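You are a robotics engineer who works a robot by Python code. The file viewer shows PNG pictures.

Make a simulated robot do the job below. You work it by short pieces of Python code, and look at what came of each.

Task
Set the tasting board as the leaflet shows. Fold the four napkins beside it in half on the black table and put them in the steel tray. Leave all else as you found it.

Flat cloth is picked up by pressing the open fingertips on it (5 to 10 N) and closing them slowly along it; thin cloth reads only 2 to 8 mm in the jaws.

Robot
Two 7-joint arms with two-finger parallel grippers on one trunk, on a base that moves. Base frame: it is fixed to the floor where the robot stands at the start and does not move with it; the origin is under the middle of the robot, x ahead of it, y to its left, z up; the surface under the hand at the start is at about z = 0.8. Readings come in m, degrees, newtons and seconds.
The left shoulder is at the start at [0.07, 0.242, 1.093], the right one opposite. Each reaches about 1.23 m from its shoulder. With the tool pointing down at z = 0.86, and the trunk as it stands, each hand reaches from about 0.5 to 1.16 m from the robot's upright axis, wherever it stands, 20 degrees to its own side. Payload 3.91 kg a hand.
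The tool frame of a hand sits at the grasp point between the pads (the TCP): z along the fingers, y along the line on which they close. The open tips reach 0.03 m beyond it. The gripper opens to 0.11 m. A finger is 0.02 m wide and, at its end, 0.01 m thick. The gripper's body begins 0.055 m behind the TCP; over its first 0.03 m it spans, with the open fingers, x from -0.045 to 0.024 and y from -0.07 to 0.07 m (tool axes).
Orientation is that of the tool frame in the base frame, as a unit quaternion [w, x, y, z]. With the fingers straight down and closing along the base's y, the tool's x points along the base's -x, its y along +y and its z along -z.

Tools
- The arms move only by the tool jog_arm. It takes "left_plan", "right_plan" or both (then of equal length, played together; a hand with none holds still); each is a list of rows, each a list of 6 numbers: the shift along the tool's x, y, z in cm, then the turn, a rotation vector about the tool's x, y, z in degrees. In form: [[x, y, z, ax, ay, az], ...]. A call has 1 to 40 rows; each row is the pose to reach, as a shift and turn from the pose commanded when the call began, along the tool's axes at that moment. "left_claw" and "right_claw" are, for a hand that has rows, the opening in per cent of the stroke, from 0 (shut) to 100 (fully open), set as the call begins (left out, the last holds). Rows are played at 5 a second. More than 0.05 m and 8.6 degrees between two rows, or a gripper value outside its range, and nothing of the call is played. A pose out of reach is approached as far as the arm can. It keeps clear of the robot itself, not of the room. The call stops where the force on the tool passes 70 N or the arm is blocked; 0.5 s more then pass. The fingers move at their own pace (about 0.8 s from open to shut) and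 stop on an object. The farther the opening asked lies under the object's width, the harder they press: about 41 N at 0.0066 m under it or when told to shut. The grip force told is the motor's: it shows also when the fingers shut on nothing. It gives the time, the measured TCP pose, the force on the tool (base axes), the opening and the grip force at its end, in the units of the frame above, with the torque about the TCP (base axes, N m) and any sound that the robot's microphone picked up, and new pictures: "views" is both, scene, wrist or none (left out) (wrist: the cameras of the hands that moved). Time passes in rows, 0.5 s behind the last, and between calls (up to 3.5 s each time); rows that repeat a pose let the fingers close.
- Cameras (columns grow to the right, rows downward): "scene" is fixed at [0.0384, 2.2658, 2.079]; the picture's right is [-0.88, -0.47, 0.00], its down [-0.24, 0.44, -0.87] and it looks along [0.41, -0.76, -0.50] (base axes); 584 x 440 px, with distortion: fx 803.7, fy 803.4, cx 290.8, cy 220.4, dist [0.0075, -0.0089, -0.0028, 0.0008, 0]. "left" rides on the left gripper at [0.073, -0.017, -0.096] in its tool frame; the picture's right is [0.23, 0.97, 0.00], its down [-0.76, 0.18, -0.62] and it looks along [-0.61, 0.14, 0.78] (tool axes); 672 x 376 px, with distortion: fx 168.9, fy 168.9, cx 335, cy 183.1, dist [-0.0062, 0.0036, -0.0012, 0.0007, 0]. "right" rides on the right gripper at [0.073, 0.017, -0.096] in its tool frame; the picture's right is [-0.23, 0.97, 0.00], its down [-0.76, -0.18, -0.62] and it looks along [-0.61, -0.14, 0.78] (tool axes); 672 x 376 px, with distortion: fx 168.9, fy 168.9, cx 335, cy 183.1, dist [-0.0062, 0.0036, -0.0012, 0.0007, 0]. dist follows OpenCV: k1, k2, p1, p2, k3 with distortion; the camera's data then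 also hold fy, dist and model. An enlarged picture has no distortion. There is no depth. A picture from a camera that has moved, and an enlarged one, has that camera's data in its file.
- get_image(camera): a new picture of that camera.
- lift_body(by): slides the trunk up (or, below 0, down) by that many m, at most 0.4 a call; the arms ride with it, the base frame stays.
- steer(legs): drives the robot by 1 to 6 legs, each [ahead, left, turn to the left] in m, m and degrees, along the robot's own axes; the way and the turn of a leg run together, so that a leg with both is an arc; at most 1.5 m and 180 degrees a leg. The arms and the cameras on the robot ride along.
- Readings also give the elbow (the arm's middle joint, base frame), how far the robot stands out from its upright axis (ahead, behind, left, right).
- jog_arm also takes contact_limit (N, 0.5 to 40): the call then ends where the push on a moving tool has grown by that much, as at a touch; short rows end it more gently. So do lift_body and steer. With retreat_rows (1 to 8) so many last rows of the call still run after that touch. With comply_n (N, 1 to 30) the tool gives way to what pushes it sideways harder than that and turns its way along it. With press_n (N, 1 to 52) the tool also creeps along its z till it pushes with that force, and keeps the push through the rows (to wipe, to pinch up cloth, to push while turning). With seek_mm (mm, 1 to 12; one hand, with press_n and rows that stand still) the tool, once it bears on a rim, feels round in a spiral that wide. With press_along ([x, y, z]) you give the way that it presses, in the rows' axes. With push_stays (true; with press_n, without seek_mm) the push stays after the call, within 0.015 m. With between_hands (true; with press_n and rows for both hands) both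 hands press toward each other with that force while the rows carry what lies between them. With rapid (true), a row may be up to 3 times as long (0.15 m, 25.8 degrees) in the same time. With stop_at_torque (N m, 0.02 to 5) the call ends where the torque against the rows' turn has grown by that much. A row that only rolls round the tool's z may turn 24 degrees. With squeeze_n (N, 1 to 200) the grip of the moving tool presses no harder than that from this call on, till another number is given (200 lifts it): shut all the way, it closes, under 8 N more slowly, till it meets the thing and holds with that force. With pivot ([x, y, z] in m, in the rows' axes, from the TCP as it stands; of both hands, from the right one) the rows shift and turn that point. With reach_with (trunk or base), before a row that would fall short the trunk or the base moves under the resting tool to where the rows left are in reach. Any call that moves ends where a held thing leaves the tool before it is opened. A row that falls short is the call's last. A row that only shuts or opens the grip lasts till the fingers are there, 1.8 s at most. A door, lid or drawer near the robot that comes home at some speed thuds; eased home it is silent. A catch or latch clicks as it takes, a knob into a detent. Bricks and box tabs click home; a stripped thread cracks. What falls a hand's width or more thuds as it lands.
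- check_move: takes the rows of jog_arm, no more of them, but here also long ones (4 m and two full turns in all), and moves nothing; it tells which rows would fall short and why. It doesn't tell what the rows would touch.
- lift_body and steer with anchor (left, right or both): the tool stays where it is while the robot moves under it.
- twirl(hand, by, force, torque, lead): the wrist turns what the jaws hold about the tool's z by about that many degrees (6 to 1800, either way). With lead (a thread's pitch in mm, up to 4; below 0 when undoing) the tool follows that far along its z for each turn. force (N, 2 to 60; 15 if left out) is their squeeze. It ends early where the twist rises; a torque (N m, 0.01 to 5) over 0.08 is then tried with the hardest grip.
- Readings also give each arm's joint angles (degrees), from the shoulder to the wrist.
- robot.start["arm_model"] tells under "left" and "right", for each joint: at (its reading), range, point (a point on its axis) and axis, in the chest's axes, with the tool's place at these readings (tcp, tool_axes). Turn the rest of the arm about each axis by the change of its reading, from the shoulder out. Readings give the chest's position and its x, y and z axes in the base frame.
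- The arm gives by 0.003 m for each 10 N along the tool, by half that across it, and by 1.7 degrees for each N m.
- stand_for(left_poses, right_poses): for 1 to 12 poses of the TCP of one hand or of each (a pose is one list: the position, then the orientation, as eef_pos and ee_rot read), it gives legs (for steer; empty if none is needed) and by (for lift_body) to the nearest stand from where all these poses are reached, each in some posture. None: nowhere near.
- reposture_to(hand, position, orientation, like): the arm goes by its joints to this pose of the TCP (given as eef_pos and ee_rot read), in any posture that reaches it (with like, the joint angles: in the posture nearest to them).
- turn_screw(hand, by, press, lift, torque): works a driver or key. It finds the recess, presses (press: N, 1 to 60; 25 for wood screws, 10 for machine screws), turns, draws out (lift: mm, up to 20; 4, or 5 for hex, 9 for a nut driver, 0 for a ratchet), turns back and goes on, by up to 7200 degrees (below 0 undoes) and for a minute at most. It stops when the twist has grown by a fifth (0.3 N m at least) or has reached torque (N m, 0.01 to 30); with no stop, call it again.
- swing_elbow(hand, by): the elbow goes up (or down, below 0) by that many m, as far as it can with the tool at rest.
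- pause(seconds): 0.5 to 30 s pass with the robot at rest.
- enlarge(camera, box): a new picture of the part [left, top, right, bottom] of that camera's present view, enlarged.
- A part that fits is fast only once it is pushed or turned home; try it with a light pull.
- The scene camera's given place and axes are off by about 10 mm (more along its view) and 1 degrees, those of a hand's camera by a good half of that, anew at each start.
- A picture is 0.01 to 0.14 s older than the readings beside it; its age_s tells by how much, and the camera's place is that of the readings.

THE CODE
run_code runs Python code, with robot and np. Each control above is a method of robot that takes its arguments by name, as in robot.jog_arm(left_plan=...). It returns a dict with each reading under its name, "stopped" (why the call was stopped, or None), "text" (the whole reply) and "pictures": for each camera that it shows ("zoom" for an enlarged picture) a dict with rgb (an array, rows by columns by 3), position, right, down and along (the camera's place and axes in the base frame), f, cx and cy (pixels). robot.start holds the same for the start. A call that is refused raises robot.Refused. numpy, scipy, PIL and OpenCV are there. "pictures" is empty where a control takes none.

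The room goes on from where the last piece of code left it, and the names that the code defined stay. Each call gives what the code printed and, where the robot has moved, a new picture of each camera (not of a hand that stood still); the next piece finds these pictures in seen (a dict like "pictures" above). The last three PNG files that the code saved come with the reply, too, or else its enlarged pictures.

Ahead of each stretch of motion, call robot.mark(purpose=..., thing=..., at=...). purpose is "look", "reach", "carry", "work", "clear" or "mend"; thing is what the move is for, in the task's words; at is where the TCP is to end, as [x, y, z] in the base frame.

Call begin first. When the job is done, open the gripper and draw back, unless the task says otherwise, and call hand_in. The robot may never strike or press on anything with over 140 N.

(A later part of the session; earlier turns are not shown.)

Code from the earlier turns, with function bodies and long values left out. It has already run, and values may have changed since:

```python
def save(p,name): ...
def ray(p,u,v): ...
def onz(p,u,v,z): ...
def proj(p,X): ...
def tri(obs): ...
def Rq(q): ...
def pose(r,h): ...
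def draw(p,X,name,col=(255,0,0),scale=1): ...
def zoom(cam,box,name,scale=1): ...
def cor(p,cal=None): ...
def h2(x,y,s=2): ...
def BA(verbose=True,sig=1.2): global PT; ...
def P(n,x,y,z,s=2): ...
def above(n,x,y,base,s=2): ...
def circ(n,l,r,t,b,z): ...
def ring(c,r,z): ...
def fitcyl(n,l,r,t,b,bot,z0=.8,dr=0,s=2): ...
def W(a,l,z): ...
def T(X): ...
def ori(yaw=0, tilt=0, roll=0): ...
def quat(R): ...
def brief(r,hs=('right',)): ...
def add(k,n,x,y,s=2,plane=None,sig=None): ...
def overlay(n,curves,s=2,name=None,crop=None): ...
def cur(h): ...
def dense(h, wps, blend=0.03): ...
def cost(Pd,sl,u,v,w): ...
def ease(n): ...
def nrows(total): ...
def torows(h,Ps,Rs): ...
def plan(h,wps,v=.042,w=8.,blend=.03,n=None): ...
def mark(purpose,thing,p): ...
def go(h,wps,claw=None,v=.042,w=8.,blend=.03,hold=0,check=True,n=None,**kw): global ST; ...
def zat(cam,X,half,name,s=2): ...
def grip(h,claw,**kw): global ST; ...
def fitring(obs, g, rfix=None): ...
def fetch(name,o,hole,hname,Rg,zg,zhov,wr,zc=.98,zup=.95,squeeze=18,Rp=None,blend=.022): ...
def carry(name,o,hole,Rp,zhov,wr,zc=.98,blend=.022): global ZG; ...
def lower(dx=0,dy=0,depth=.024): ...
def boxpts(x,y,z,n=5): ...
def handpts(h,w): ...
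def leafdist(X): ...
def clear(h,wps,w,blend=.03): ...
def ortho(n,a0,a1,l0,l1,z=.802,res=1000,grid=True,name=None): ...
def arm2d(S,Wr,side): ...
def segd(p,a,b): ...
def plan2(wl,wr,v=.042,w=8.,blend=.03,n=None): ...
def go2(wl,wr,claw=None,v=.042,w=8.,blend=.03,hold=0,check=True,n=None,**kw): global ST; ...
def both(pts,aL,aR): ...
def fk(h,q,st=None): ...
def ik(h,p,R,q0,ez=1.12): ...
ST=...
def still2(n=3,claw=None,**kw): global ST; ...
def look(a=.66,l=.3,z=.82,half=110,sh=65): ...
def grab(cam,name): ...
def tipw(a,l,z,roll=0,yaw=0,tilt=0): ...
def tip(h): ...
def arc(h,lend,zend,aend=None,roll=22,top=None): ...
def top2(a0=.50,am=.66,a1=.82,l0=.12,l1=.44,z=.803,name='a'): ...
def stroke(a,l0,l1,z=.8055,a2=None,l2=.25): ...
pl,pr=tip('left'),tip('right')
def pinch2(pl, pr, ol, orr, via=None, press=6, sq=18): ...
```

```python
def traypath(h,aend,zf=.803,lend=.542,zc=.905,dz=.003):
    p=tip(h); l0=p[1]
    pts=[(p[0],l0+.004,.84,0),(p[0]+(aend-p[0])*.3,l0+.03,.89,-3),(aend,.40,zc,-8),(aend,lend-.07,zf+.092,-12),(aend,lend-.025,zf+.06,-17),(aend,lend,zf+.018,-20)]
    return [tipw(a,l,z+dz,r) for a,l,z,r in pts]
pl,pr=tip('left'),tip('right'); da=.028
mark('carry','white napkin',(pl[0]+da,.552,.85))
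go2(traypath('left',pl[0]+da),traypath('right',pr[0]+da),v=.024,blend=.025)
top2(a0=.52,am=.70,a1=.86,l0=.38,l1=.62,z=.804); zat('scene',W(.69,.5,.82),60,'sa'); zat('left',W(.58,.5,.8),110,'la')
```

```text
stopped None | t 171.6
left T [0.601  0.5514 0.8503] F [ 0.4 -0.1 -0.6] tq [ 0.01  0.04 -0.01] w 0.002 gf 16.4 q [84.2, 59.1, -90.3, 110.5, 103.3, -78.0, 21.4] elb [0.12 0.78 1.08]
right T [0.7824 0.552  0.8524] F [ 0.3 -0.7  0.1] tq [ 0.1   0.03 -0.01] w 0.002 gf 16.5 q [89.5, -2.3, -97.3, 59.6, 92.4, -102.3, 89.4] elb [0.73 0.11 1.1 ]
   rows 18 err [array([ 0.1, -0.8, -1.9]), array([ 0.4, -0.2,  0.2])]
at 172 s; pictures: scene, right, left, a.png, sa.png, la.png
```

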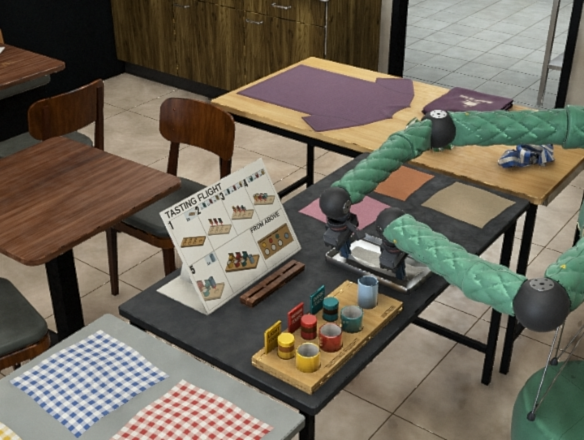

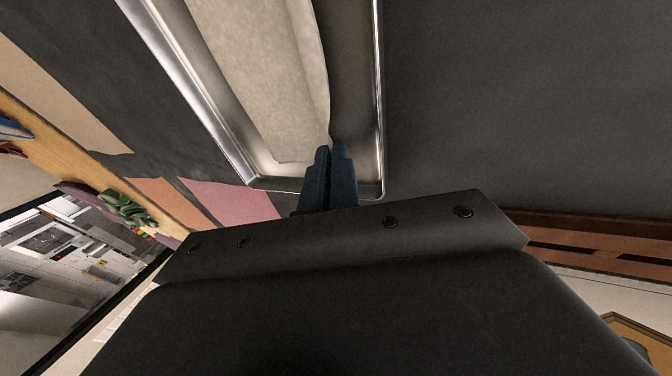

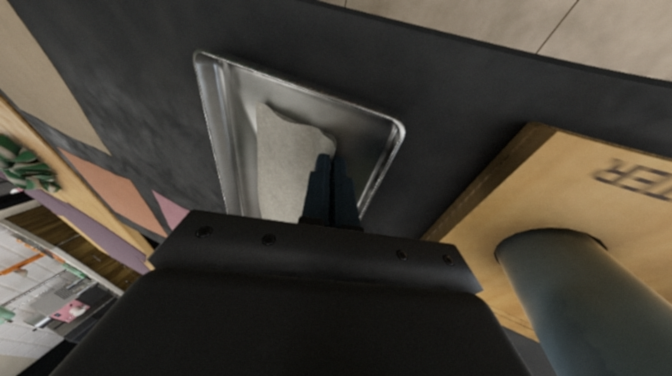

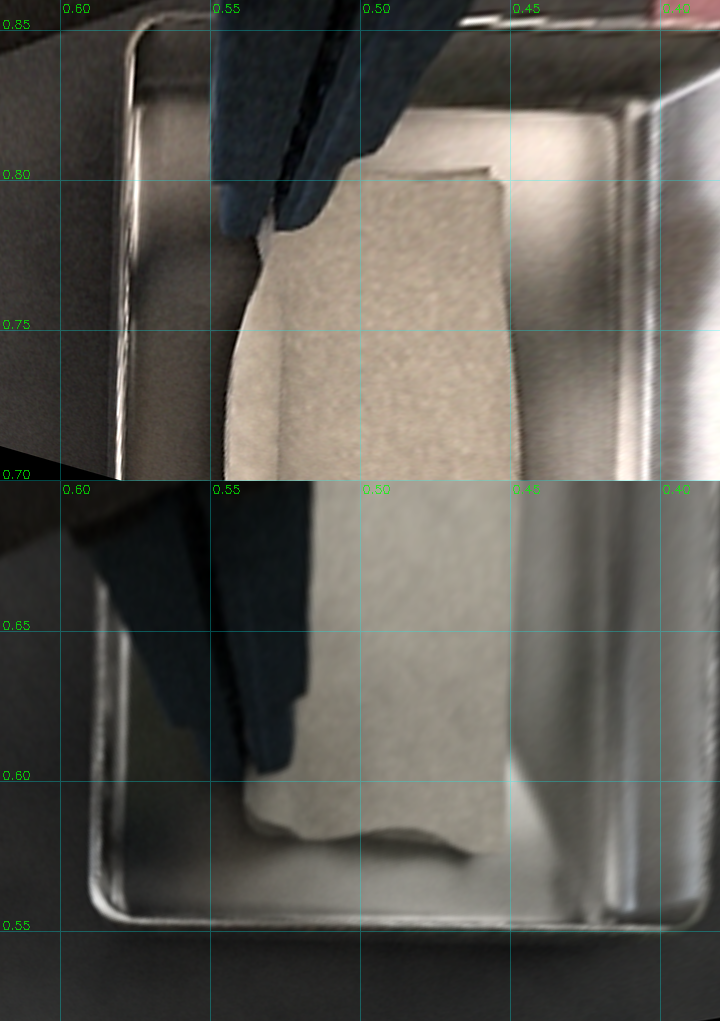

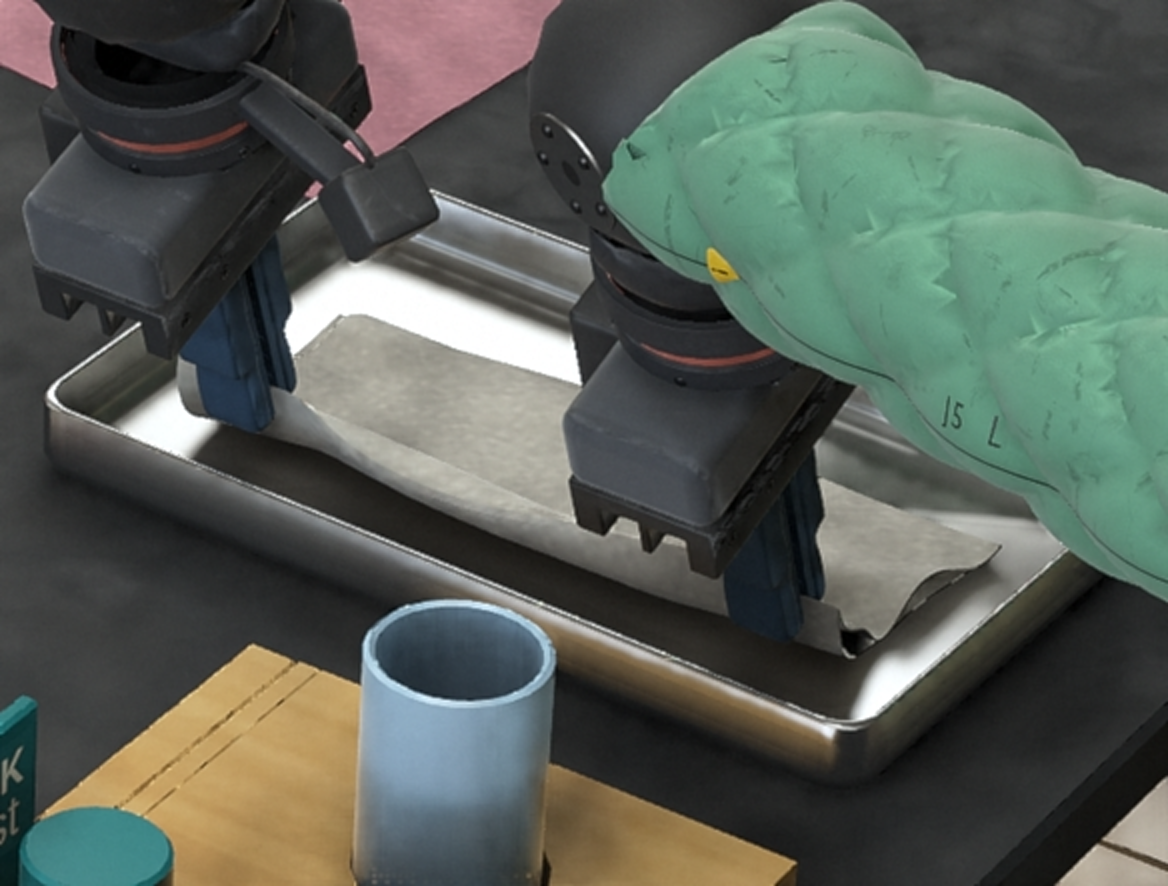

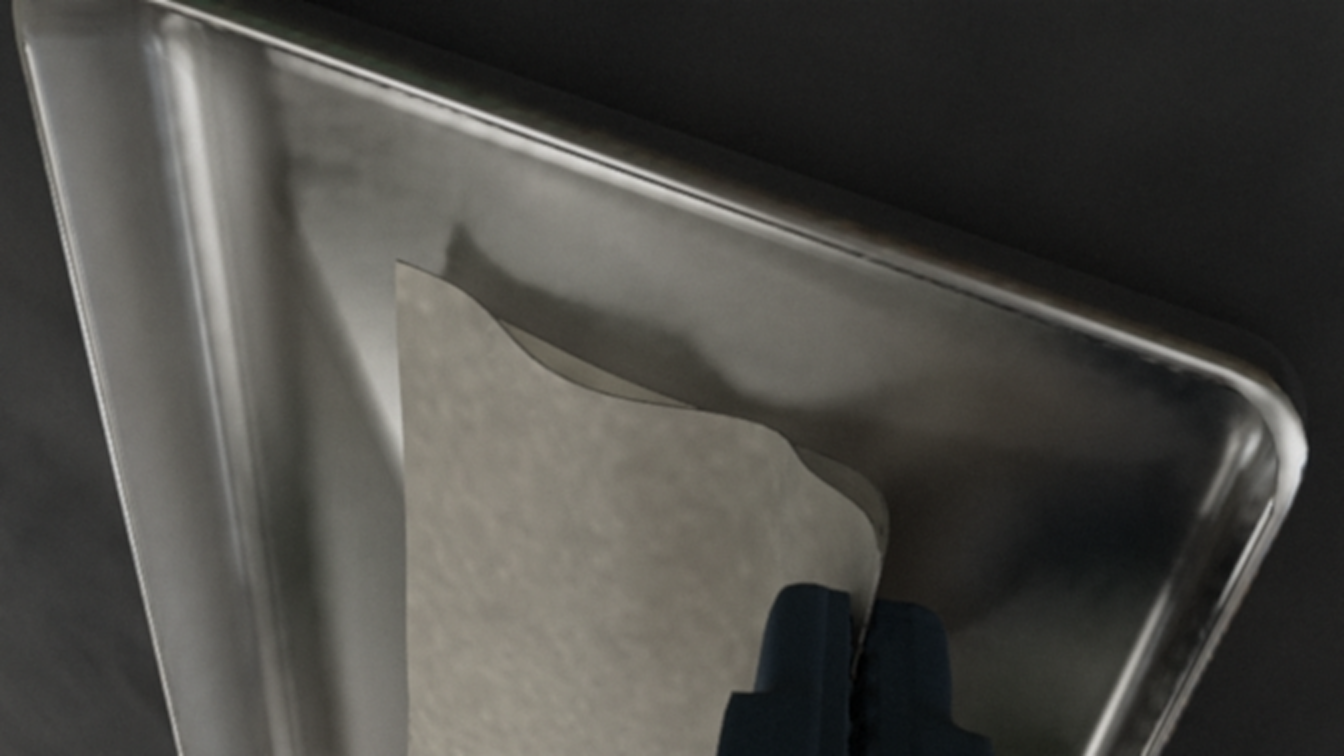

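```python
pl,pr=tip('left'),tip('right')
mark('clear','white napkin',(pl[0],.55,.90))
go2([tipw(pl[0],.545,.828,-20),tipw(pl[0],.545,.87,-12)],[tipw(pr[0],.545,.828,-20),tipw(pr[0],.545,.87,-12)],claw=24,v=.018,blend=.01,n=5)
def edgepinch(c0,c1,ov=.004,op=.026,inset=.021):
    # c0 near-left, c1 far-left corner (a,l)
    c0,c1=np.array(c0),np.array(c1); u=(c1-c0)/np.linalg.norm(c1-c0); n=np.array([-u[1],u[0]]); yaw=np.degrees(np.arctan2(u[1],u[0]))
    return (*(c0+u*inset-n*(ov+op/2)),yaw),(*(c1-u*inset-n*(ov+op/2)),yaw)
PL,PR=edgepinch((.850,.399),(1.078,.383)); print(PL,PR)
mark('reach','pink napkin',(PL[0],PL[1],.831))
wl=[tipw(PL[0]-.05,PL[1]+.02,.875,yaw=PL[2]),tipw(*PL[:2],.85,yaw=PL[2]),tipw(*PL[:2],.812,yaw=PL[2])]
wr=[tipw(PR[0]-.05,PR[1]+.02,.875,yaw=PR[2]),tipw(*PR[:2],.85,yaw=PR[2]),tipw(*PR[:2],.812,yaw=PR[2])]
clear('right',wr,.03)
go2(wl,wr,blend=.025)
top2(a0=.82,am=.96,a1=1.10,l0=.13,l1=.45,z=.8012); zat('scene',W(.69,.5,.82),55,'sa')
```

```text
stopped None | t 173.8
left T [0.6012 0.5516 0.8993] F [ 0.4 -0.2 -0.2] tq [ 0.03  0.05 -0.01] w 0.026 gf 0.0 q [88.5, 58.5, -89.5, 113.1, 99.1, -83.6, 26.4] elb [0.13 0.78 1.1 ]
right T [0.7831 0.55   0.8989] F [ 0.2 -0.4  0. ] tq [ 0.05  0.01 -0.01] w 0.026 gf 0.1 q [91.1, 1.2, -93.3, 64.9, 92.2, -99.6, 91.3] elb [0.75 0.08 1.12]
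   rows 5 err [array([ 0.2,  0.3, -0. ]), array([ 0.6, -1.2, -0.4])]
(np.float64(0.8697584261979363), np.float64(0.3805716361501976), np.float64(-4.014175695411028)) (np.float64(1.0558614622317188), np.float64(0.3675117739723883), np.float64(-4.014175695411028))
leaflet clearance 0.0595 at [0.9256 0.446  0.9028] lowest 0.812
stopped None | t 177.1
left T [0.8689 0.3818 0.8402] F [ 0.3  0.1 -0.4] tq [-0.01  0.02  0.01] w 0.026 gf 0.0 q [88.6, 22.6, -95.0, 85.1, 88.5, -84.4, 31.5] elb [0.43 0.63 1.09]
right T [1.0559 0.3698 0.8407] F [ 0.2  0.  -0.1] tq [0.   0.02 0.  ] w 0.026 gf 0.2 q [87.2, 19.1, -92.2, 57.5, 89.3, -85.4, 69.4] elb [ 0.81 -0.08  1.08]
   rows 11 err [array([-0.9,  1.3, -1.8]), array([ 0. ,  2.3, -1.3])]
at 177 s; pictures: scene, right, left, a.png, sa.png
```

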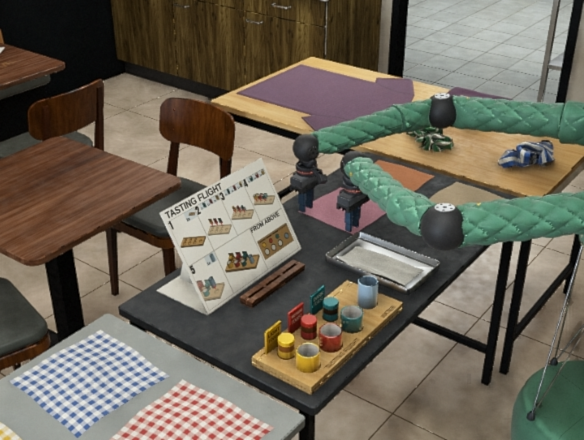

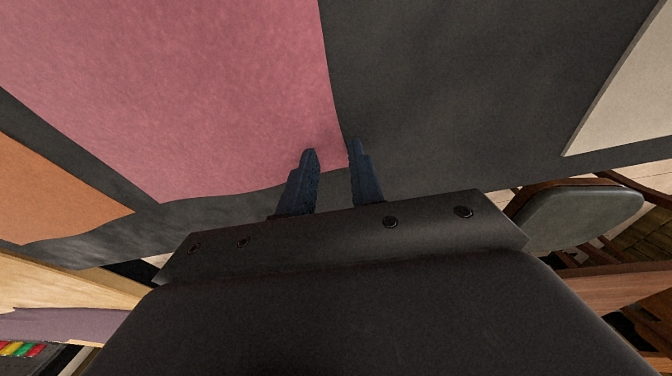

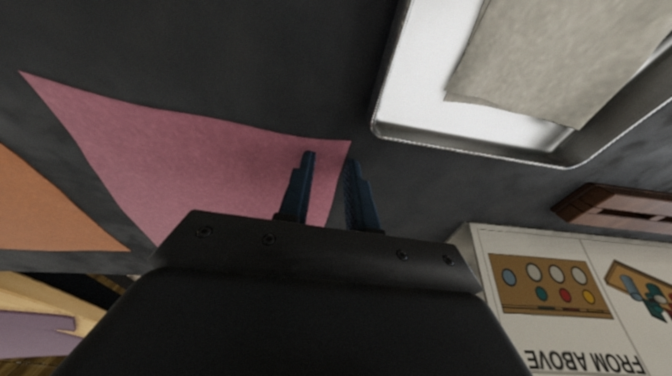

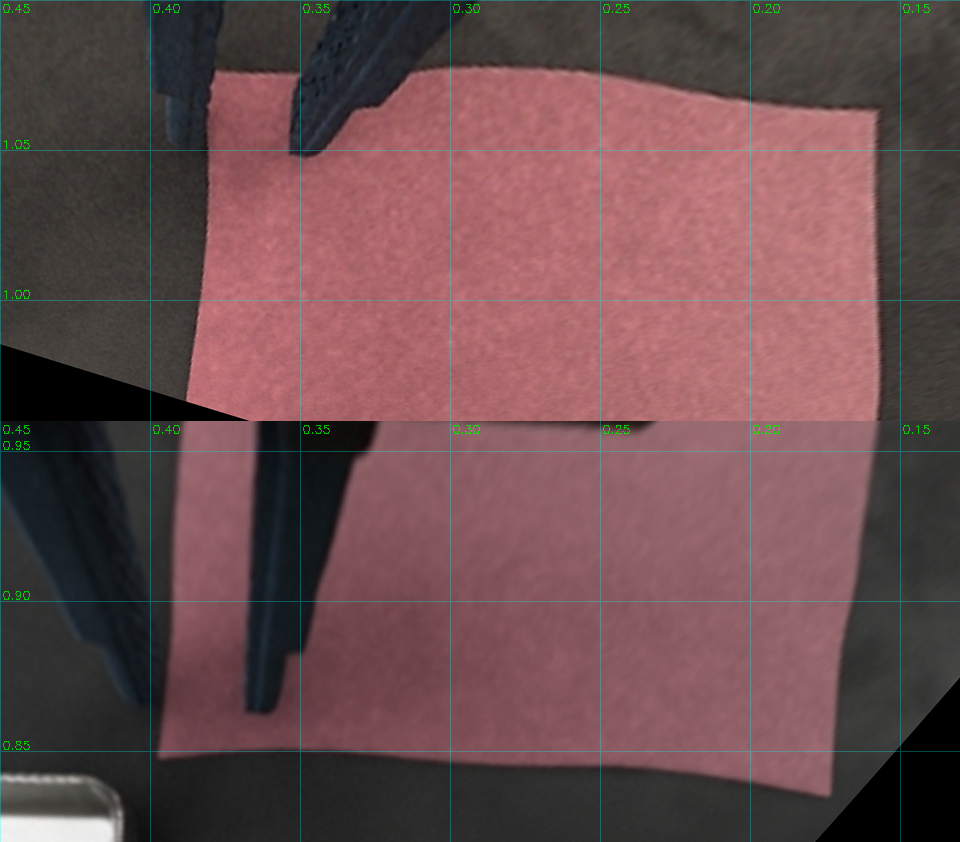

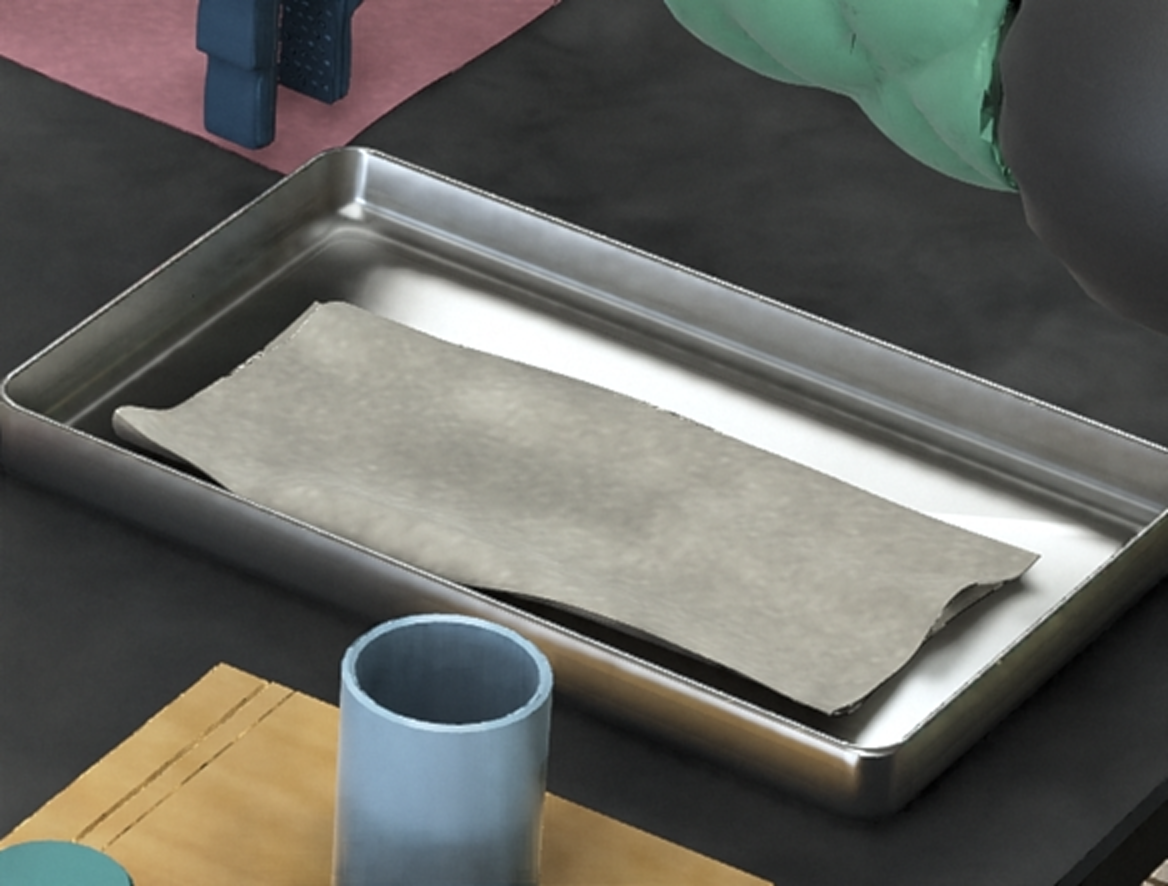

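```python
def press_pinch(PL,PR,press=6.5,sq=18):
    go2([tipw(*PL[:2],.803,yaw=PL[2])],[tipw(*PR[:2],.803,yaw=PR[2])],check=False,n=2,hold=4,press_n=press)
    still2(5,claw=0,press_n=press,squeeze_n=sq)
PL=(.870,.3775,-4); PR=(1.055,.363,-4)
press_pinch(PL,PR)
top2(a0=.82,am=.96,a1=1.10,l0=.13,l1=.45,z=.8012); zat('left',cur('left')[0]-[0,0,.03],60,'la'); zat('scene',W(.96,.3,.82),55,'sa')
```

```text
stopped None | t 178.5
left T [0.8702 0.3786 0.8311] F [-3.3  3.3  8.3] tq [0.12 0.14 0.02] w 0.026 gf 0.0 q [87.8, 22.2, -94.9, 84.6, 87.9, -83.8, 31.1] elb [0.43 0.63 1.08]
right T [1.0556 0.3642 0.8308] F [1.5 2.8 7.2] tq [ 0.   -0.01  0.02] w 0.0258 gf 0.0 q [86.5, 19.7, -92.2, 58.2, 88.4, -84.6, 69.9] elb [ 0.81 -0.08  1.07]
   rows 6 err [array([ 0.2,  1.1, -1.9]), array([ 0.6,  1.2, -2.2])]
stopped None | t 184.5
left T [0.8707 0.3774 0.8312] F [-0.4  1.3  6.5] tq [0.04 0.02 0.  ] w 0.0 gf 31.3 q [87.7, 22.1, -94.8, 84.6, 87.9, -84.1, 31.3] elb [0.43 0.63 1.08]
right T [1.0553 0.3632 0.8308] F [2.7 0.5 7.1] tq [ 0.01 -0.02  0.  ] w 0.0 gf 0.9 q [86.4, 19.9, -92.0, 58.7, 87.9, -84.6, 70.5] elb [ 0.81 -0.08  1.07]
at 185 s; pictures: scene, right, left, a.png, la.png, sa.png
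```

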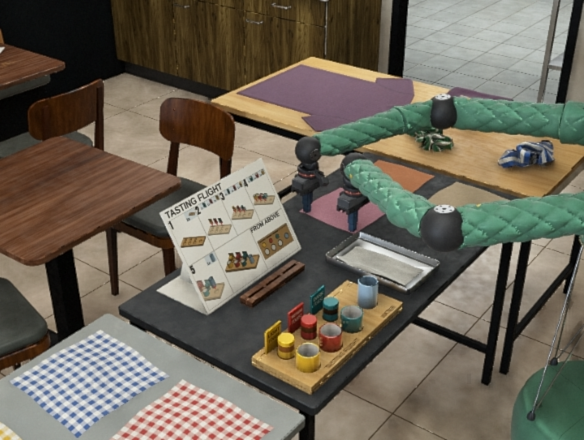

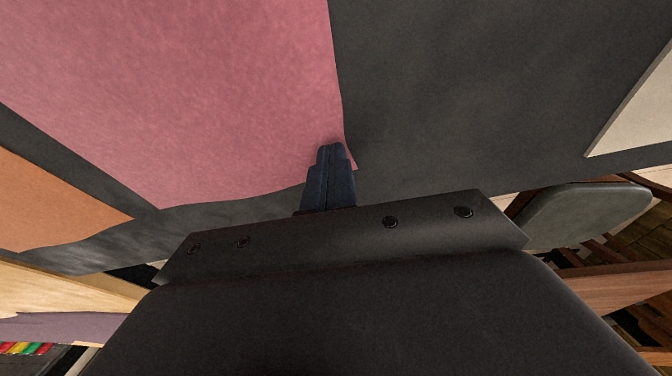

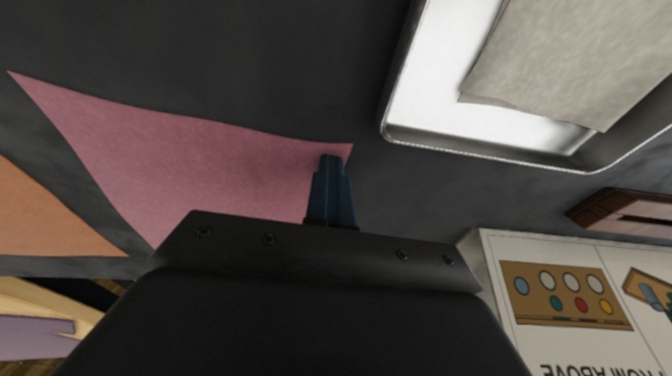

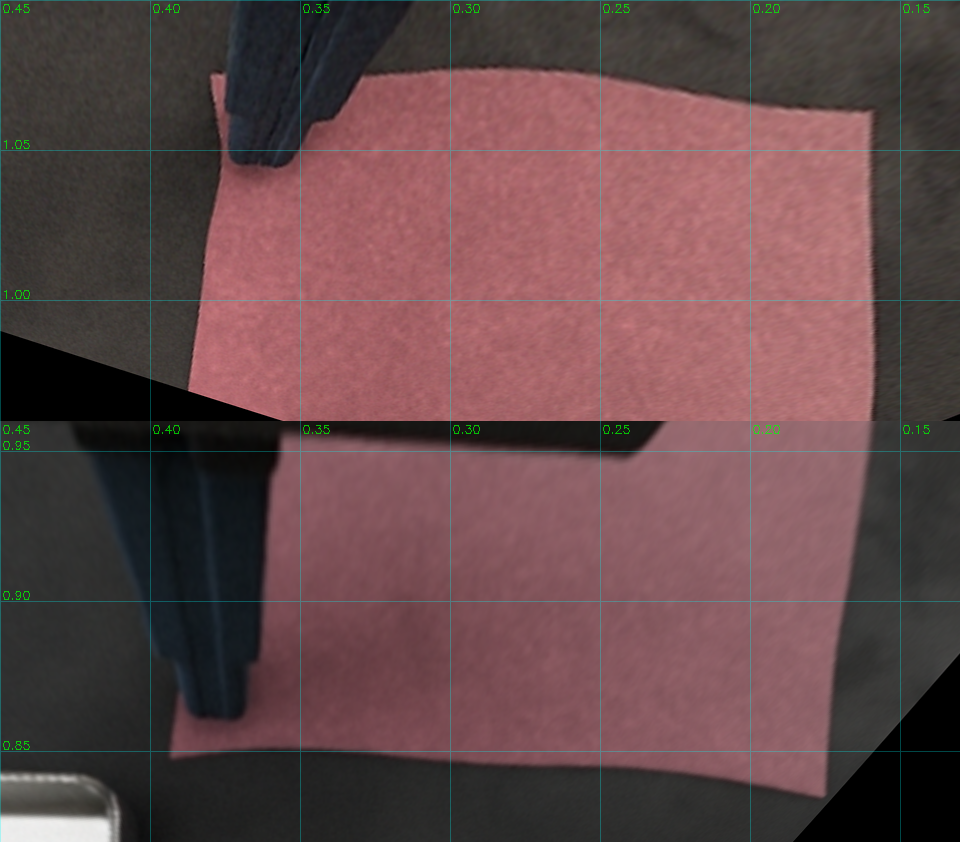

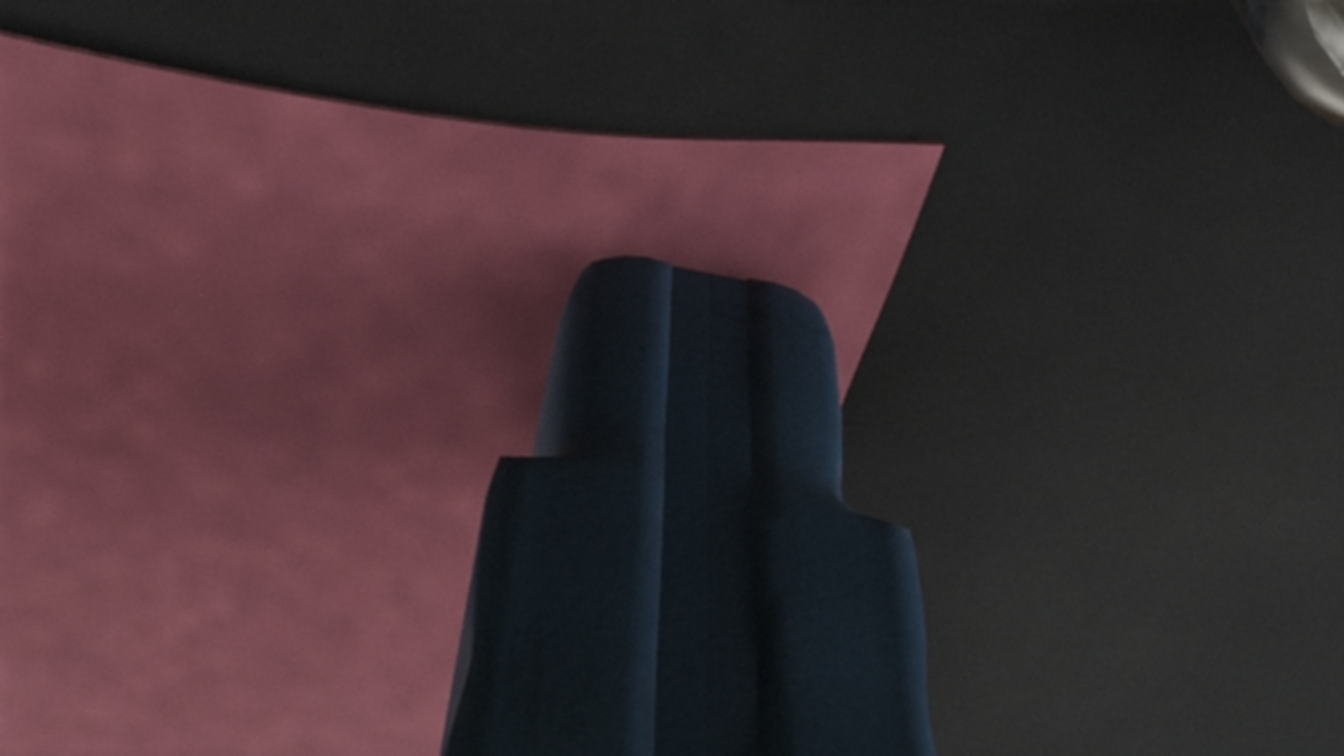

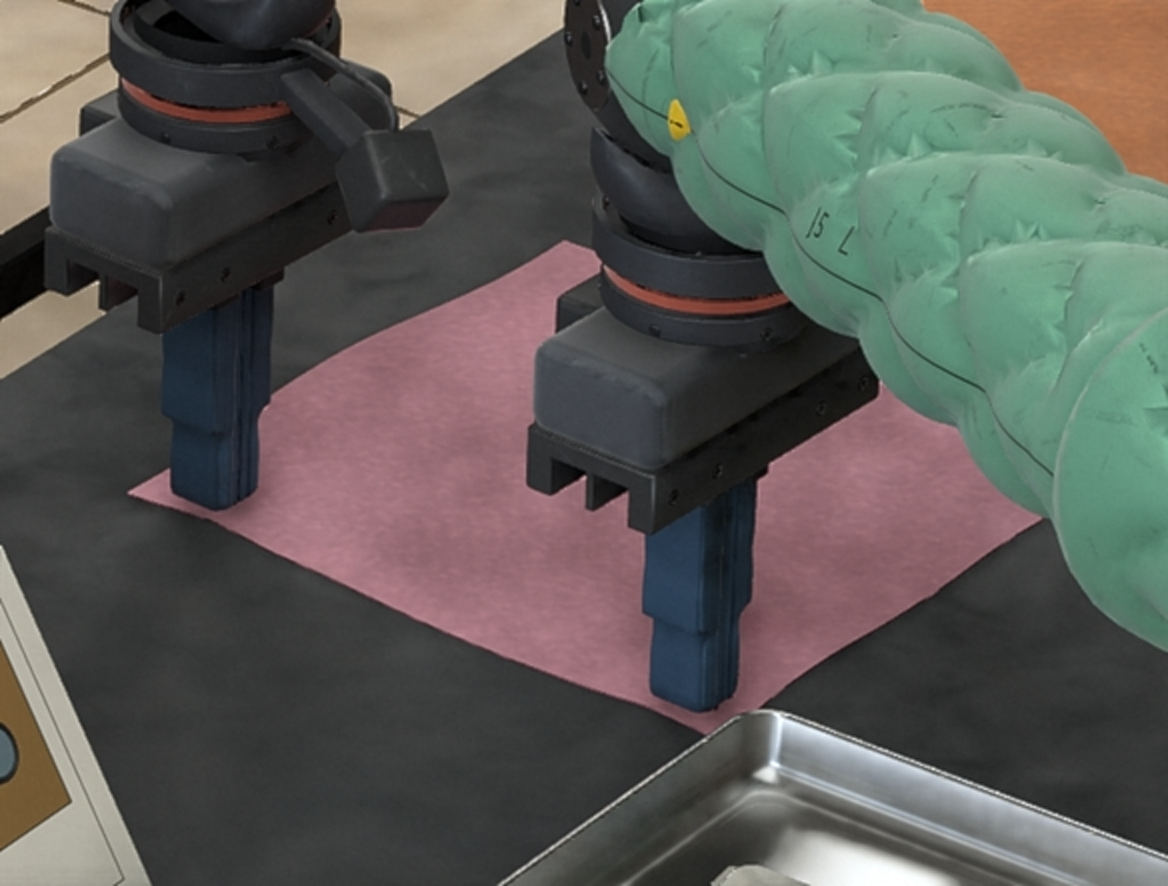

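```python
pl,pr=tip('left'),tip('right')
PL=(.870,.363,-4); PR=(1.055,.350,-4)
mark('mend','pink napkin',(PL[0],PL[1],.831))
go2([tipw(pl[0],pl[1],.812,yaw=-4)],[tipw(pr[0],pr[1],.812,yaw=-4)],check=False,n=1)
go2([tipw(*PL[:2],.81,yaw=-4)],[tipw(*PR[:2],.81,yaw=-4)],check=False,n=2,claw=40)
press_pinch(PL,PR,press=7,sq=25)
top2(a0=.82,am=.96,a1=1.10,l0=.13,l1=.45,z=.8012); zat('scene',W(.96,.3,.82),55,'sa')
```

```text
stopped None | t 185.4
left T [0.8704 0.3771 0.8396] F [ 0.4 -0.  -0.5] tq [0.01 0.04 0.01] w 0.0 gf 31.3 q [88.1, 22.5, -94.3, 85.3, 87.8, -84.1, 31.2] elb [0.43 0.63 1.09]
right T [1.0556 0.3626 0.8393] F [ 0.3 -0.3  0.3] tq [ 0.03  0.05 -0.01] w 0.0 gf 0.0 q [86.7, 19.9, -91.3, 58.4, 88.6, -85.9, 69.8] elb [ 0.81 -0.08  1.08]
   rows 1 err [array([-0.2, -0.3, -2.4]), array([ 0. , -0.7, -2.7])]
stopped None | t 186.3
left T [0.87   0.3635 0.8399] F [ 0.3 -0.1 -0.2] tq [0.01 0.03 0.01] w 0.0444 gf 0.2 q [88.0, 21.5, -94.2, 85.3, 88.2, -84.9, 32.7] elb [0.44 0.62 1.09]
right T [1.0551 0.3505 0.8391] F [-0.   0.1 -0.1] tq [-0.03 -0.01  0.01] w 0.0444 gf 0.1 q [86.7, 21.5, -91.3, 60.7, 87.9, -85.7, 70.6] elb [ 0.81 -0.1   1.08]
   rows 2 err [array([ 0. ,  0.5, -0.1]), array([ 0.1,  0.5, -0.9])]
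stopped None | t 187.7
left T [0.8701 0.3626 0.8312] F [-0.1 -0.7  8.5] tq [-0.02  0.1   0.01] w 0.0442 gf 0.0 q [87.3, 21.5, -94.3, 85.2, 87.3, -84.2, 32.7] elb [0.44 0.62 1.08]
right T [1.0552 0.3496 0.8308] F [ 0.  -1.4  7. ] tq [-0.02  0.    0.  ] w 0.0442 gf 0.1 q [86.0, 21.3, -91.1, 60.1, 87.5, -85.4, 70.7] elb [ 0.81 -0.1   1.07]
   rows 6 err [array([ 0.1, -0.4, -1.8]), array([ 0.2, -0.4, -2.2])]
stopped None | t 190.5
left T [0.8702 0.363  0.8312] F [ 0.7 -0.1  6. ] tq [-0.02  0.05  0.  ] w 0.002 gf 24.5 q [87.2, 21.5, -94.1, 85.2, 87.3, -84.2, 32.6] elb [0.44 0.62 1.08]
right T [1.0548 0.3506 0.8308] F [-1.2 -0.1  8.6] tq [-0.02  0.02  0.02] w 0.0022 gf 24.6 q [85.8, 21.4, -90.8, 60.3, 87.4, -85.3, 70.7] elb [ 0.81 -0.1   1.07]
at 191 s; pictures: scene, right, left, a.png, sa.png
```

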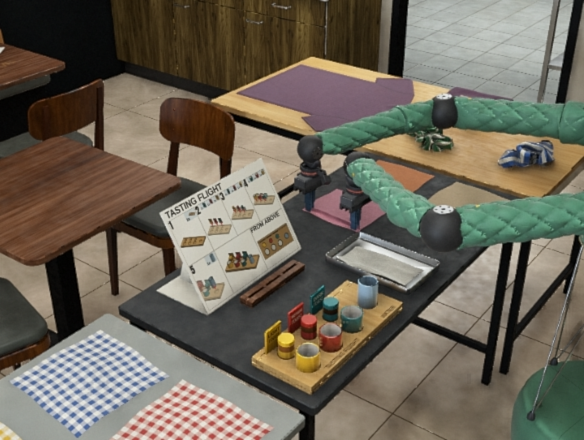

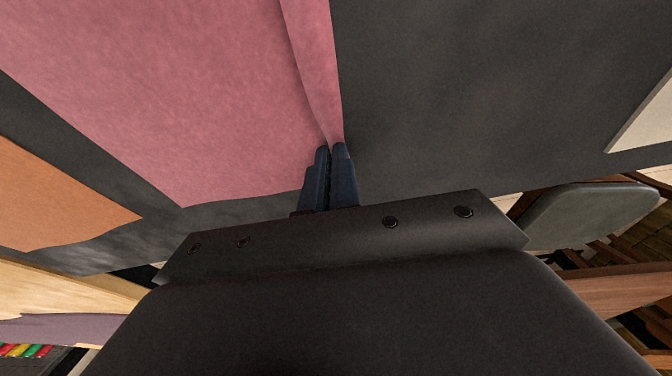

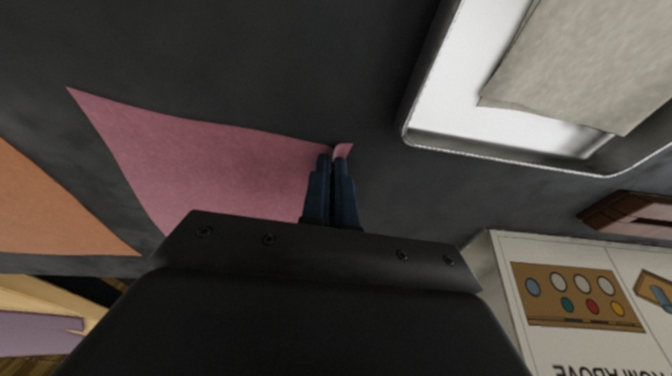

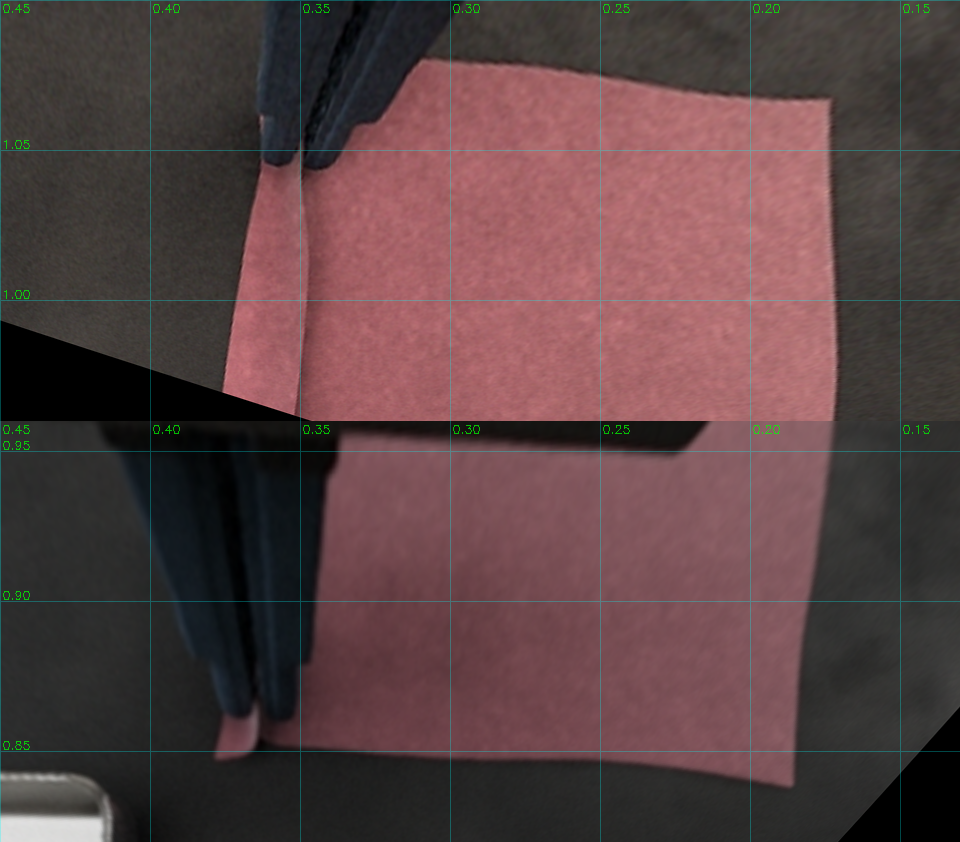

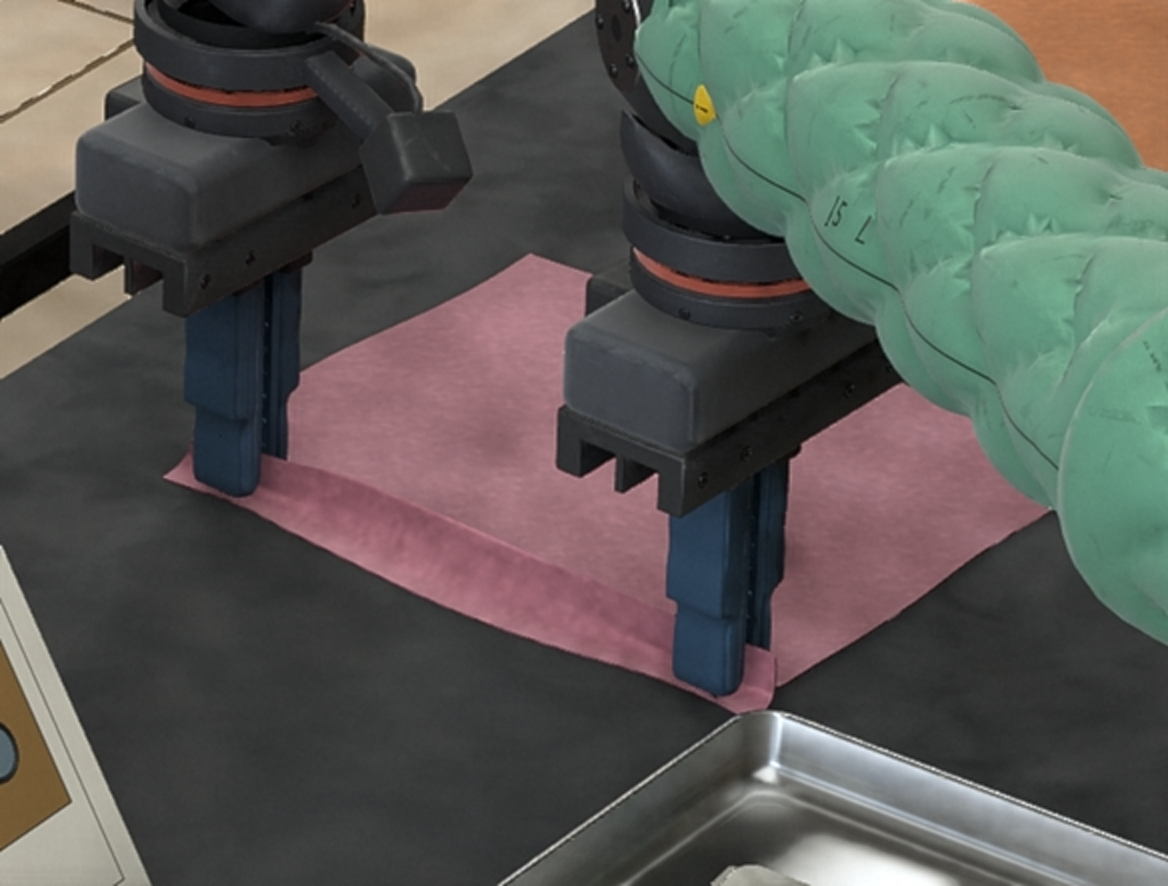

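```python
def foldpath(h,lend,yaw,top=.056,zend=.8085,dz=.0025):
    p=tip(h); D=p[1]-lend; k=np.tan(np.radians(yaw))
    pts=[(.08,.30),(.28,.80),(.47,1.0),(.66,.80),(.88,.36),(1.0,None)]
    return [tipw(p[0]+k*D*s,p[1]-D*s,(zend if z is None else .801+top*z)+dz,yaw=yaw) for s,z in pts]
mark('work','pink napkin',(.862,.243,.838))
go2(foldpath('left',.185+.057,-3.5),foldpath('right',.1735+.057,-3.5),v=.016,blend=.012)
print(tip('left'),tip('right'))
top2(a0=.82,am=.96,a1=1.10,l0=.13,l1=.37,z=.803); zat('left',cur('left')[0]-[0,0,.03],110,'la'); zat('scene',W(.96,.25,.82),55,'sa')
```

```text
stopped None | t 193.4
left T [0.8624 0.2414 0.8373] F [0.6 0.2 0.3] tq [0.02 0.   0.  ] w 0.002 gf 24.8 q [87.5, 14.3, -94.2, 88.1, 87.1, -85.3, 43.3] elb [0.48 0.57 1.08]
right T [1.0478 0.2301 0.8388] F [-0.2  0.5  1.6] tq [-0.06 -0.01  0.01] w 0.002 gf 24.8 q [86.2, 34.7, -91.0, 75.6, 87.3, -86.0, 71.9] elb [ 0.82 -0.22  1.08]
   rows 12 err [array([-0.6, -0.6, -3.7]), array([ 0.3, -0.4, -2.2])]
[0.8623 0.2416 0.8073] [1.0476 0.2299 0.8088]
at 193 s; pictures: scene, right, left, a.png, la.png, sa.png
```

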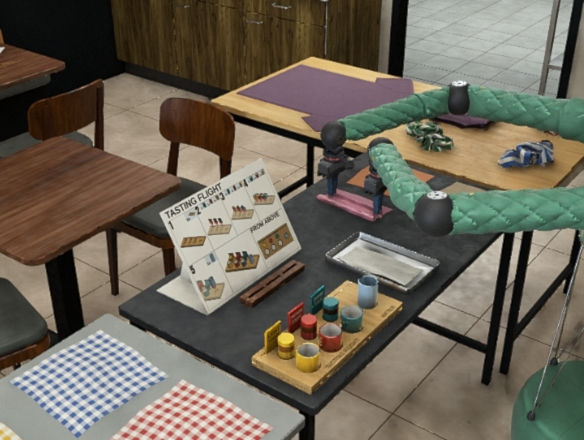

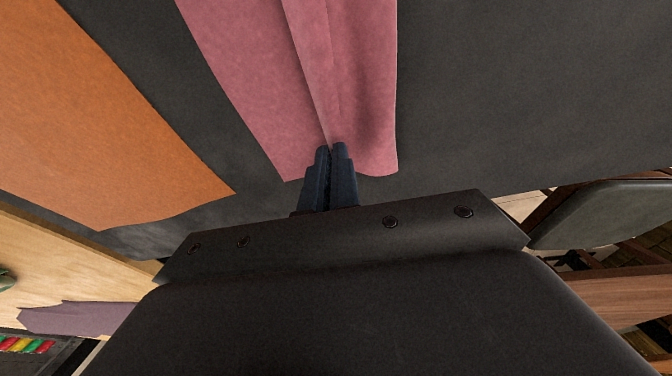

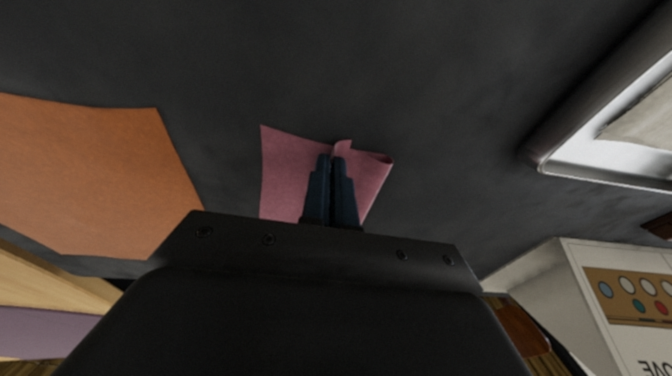

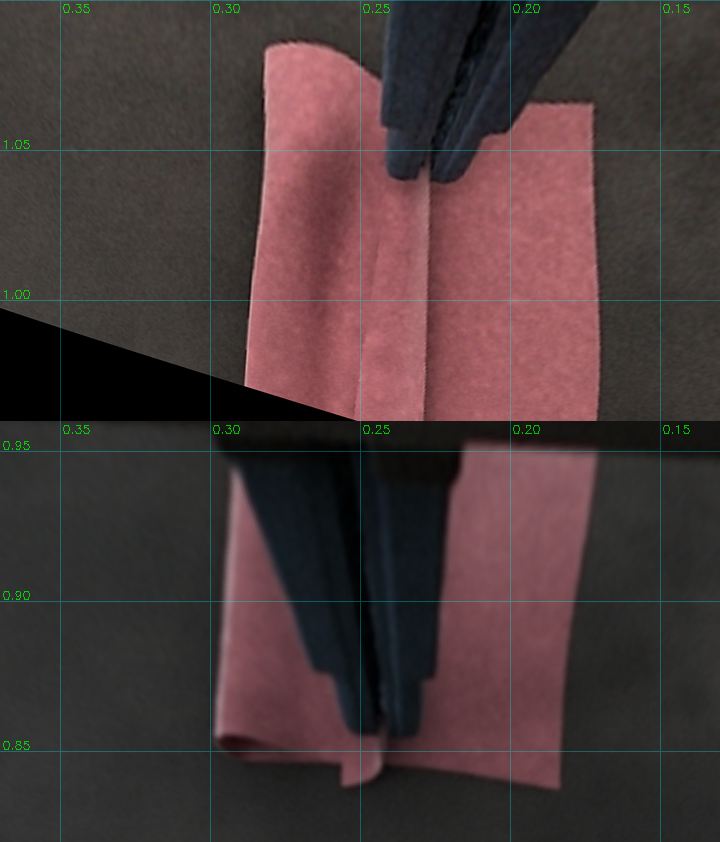

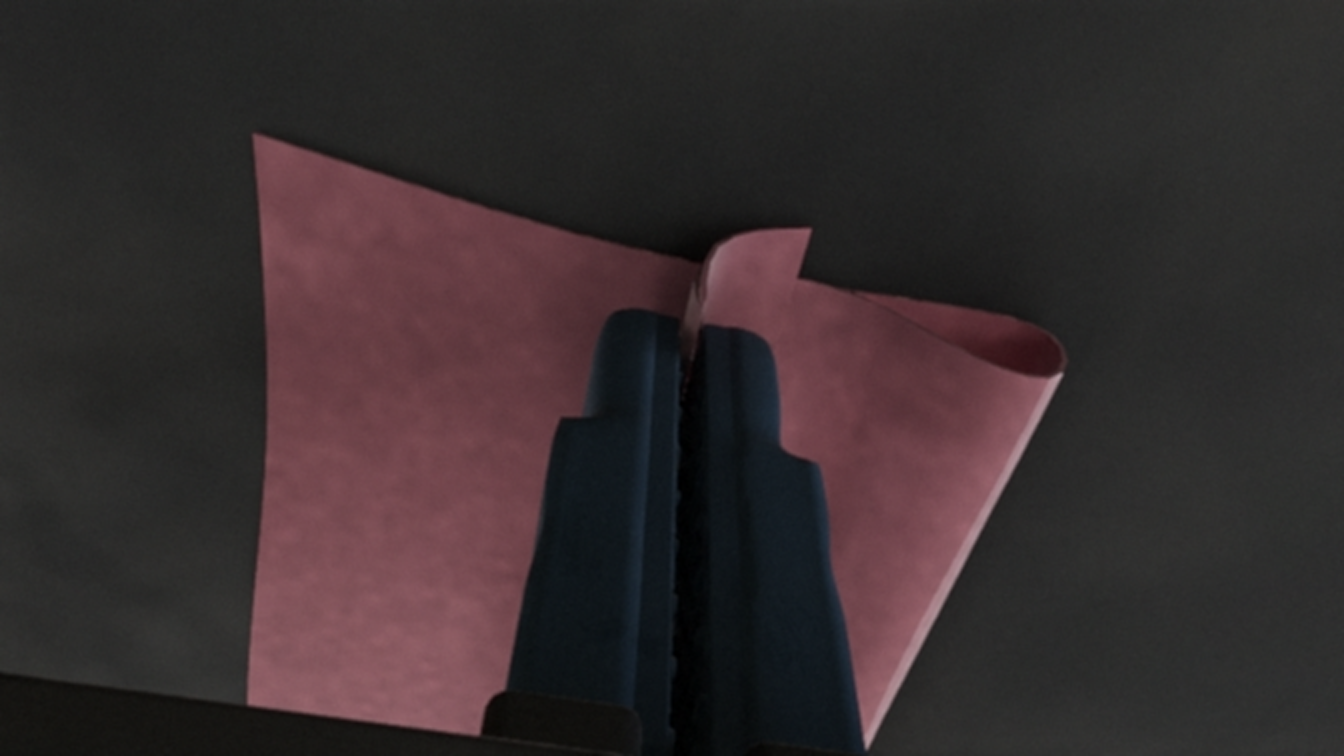

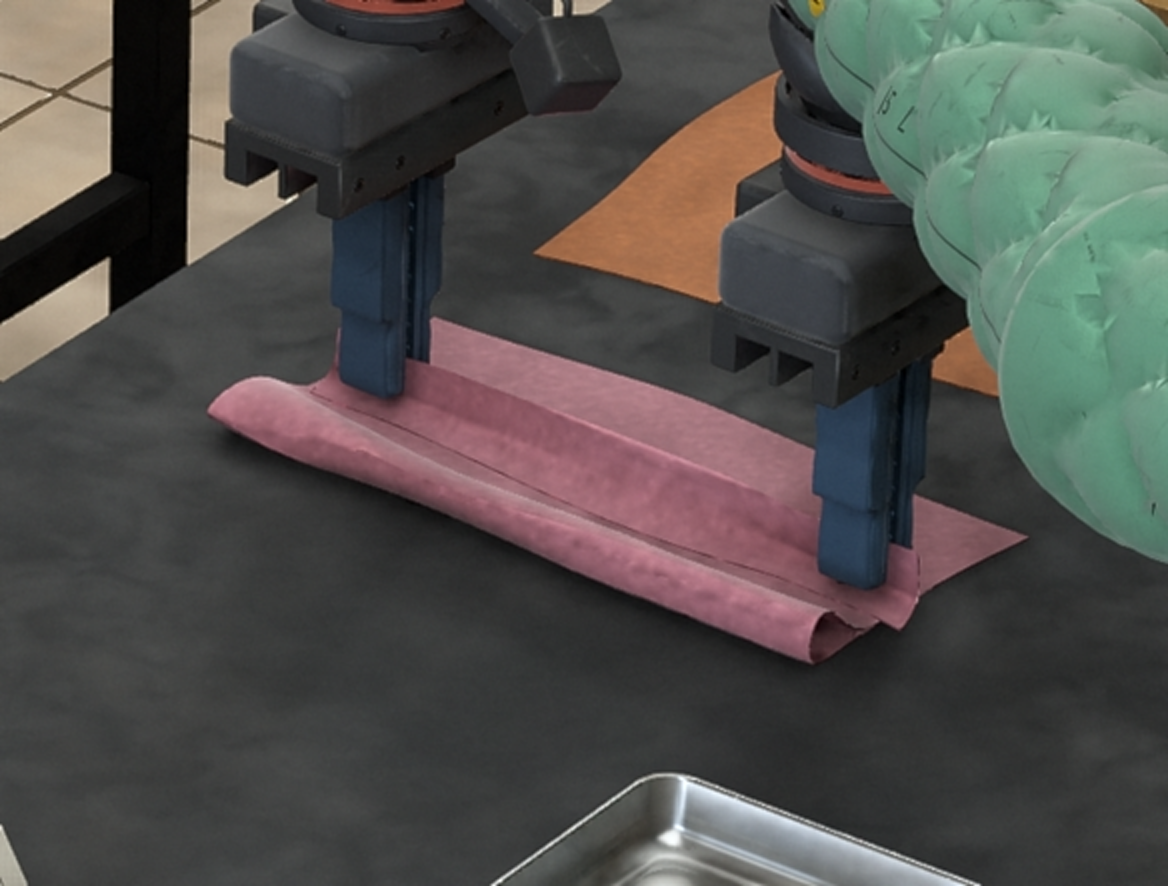

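```python
def sweep(h,yaw,z=.808,D=.055):
    p=tip(h); k=np.tan(np.radians(yaw))
    return [tipw(p[0]+k*d,p[1]-d,zz,yaw=yaw) for d,zz in((.006,z),(D,z),(D+.012,z+.03))]
def release_sweep(yaw,claw=28,**kw):
    global ST
    a,b=plan2(sweep('left',yaw,**kw),sweep('right',yaw,**kw),v=.014,blend=.008)
    a=[[0]*6]+a; b=[[0]*6]+b
    ST=robot.jog_arm(left_plan=a,right_plan=b,left_claw=claw,right_claw=claw); brief(ST,('left','right'))
mark('work','pink napkin',(.858,.175,.868))
release_sweep(-3.5)
top2(a0=.82,am=.96,a1=1.10,l0=.13,l1=.37,z=.803); zat('left',W(.85,.24,.8),110,'la'); zat('scene',W(.96,.25,.82),55,'sa')
```

```text
stopped None | t 196.1
left T [0.8582 0.1746 0.8678] F [ 0.6 -0.1 -0.4] tq [0.03 0.06 0.01] w 0.0312 gf 0.0 q [88.1, 9.9, -92.4, 88.8, 87.7, -87.0, 48.2] elb [0.51 0.54 1.09]
right T [1.0436 0.1619 0.8679] F [ 0.1  0.1 -0.1] tq [-0.02  0.01  0.  ] w 0.0312 gf 0.0 q [86.6, 42.0, -89.4, 82.7, 87.1, -87.5, 71.6] elb [ 0.81 -0.29  1.09]
at 196 s; pictures: scene, right, left, a.png, la.png, sa.png
```

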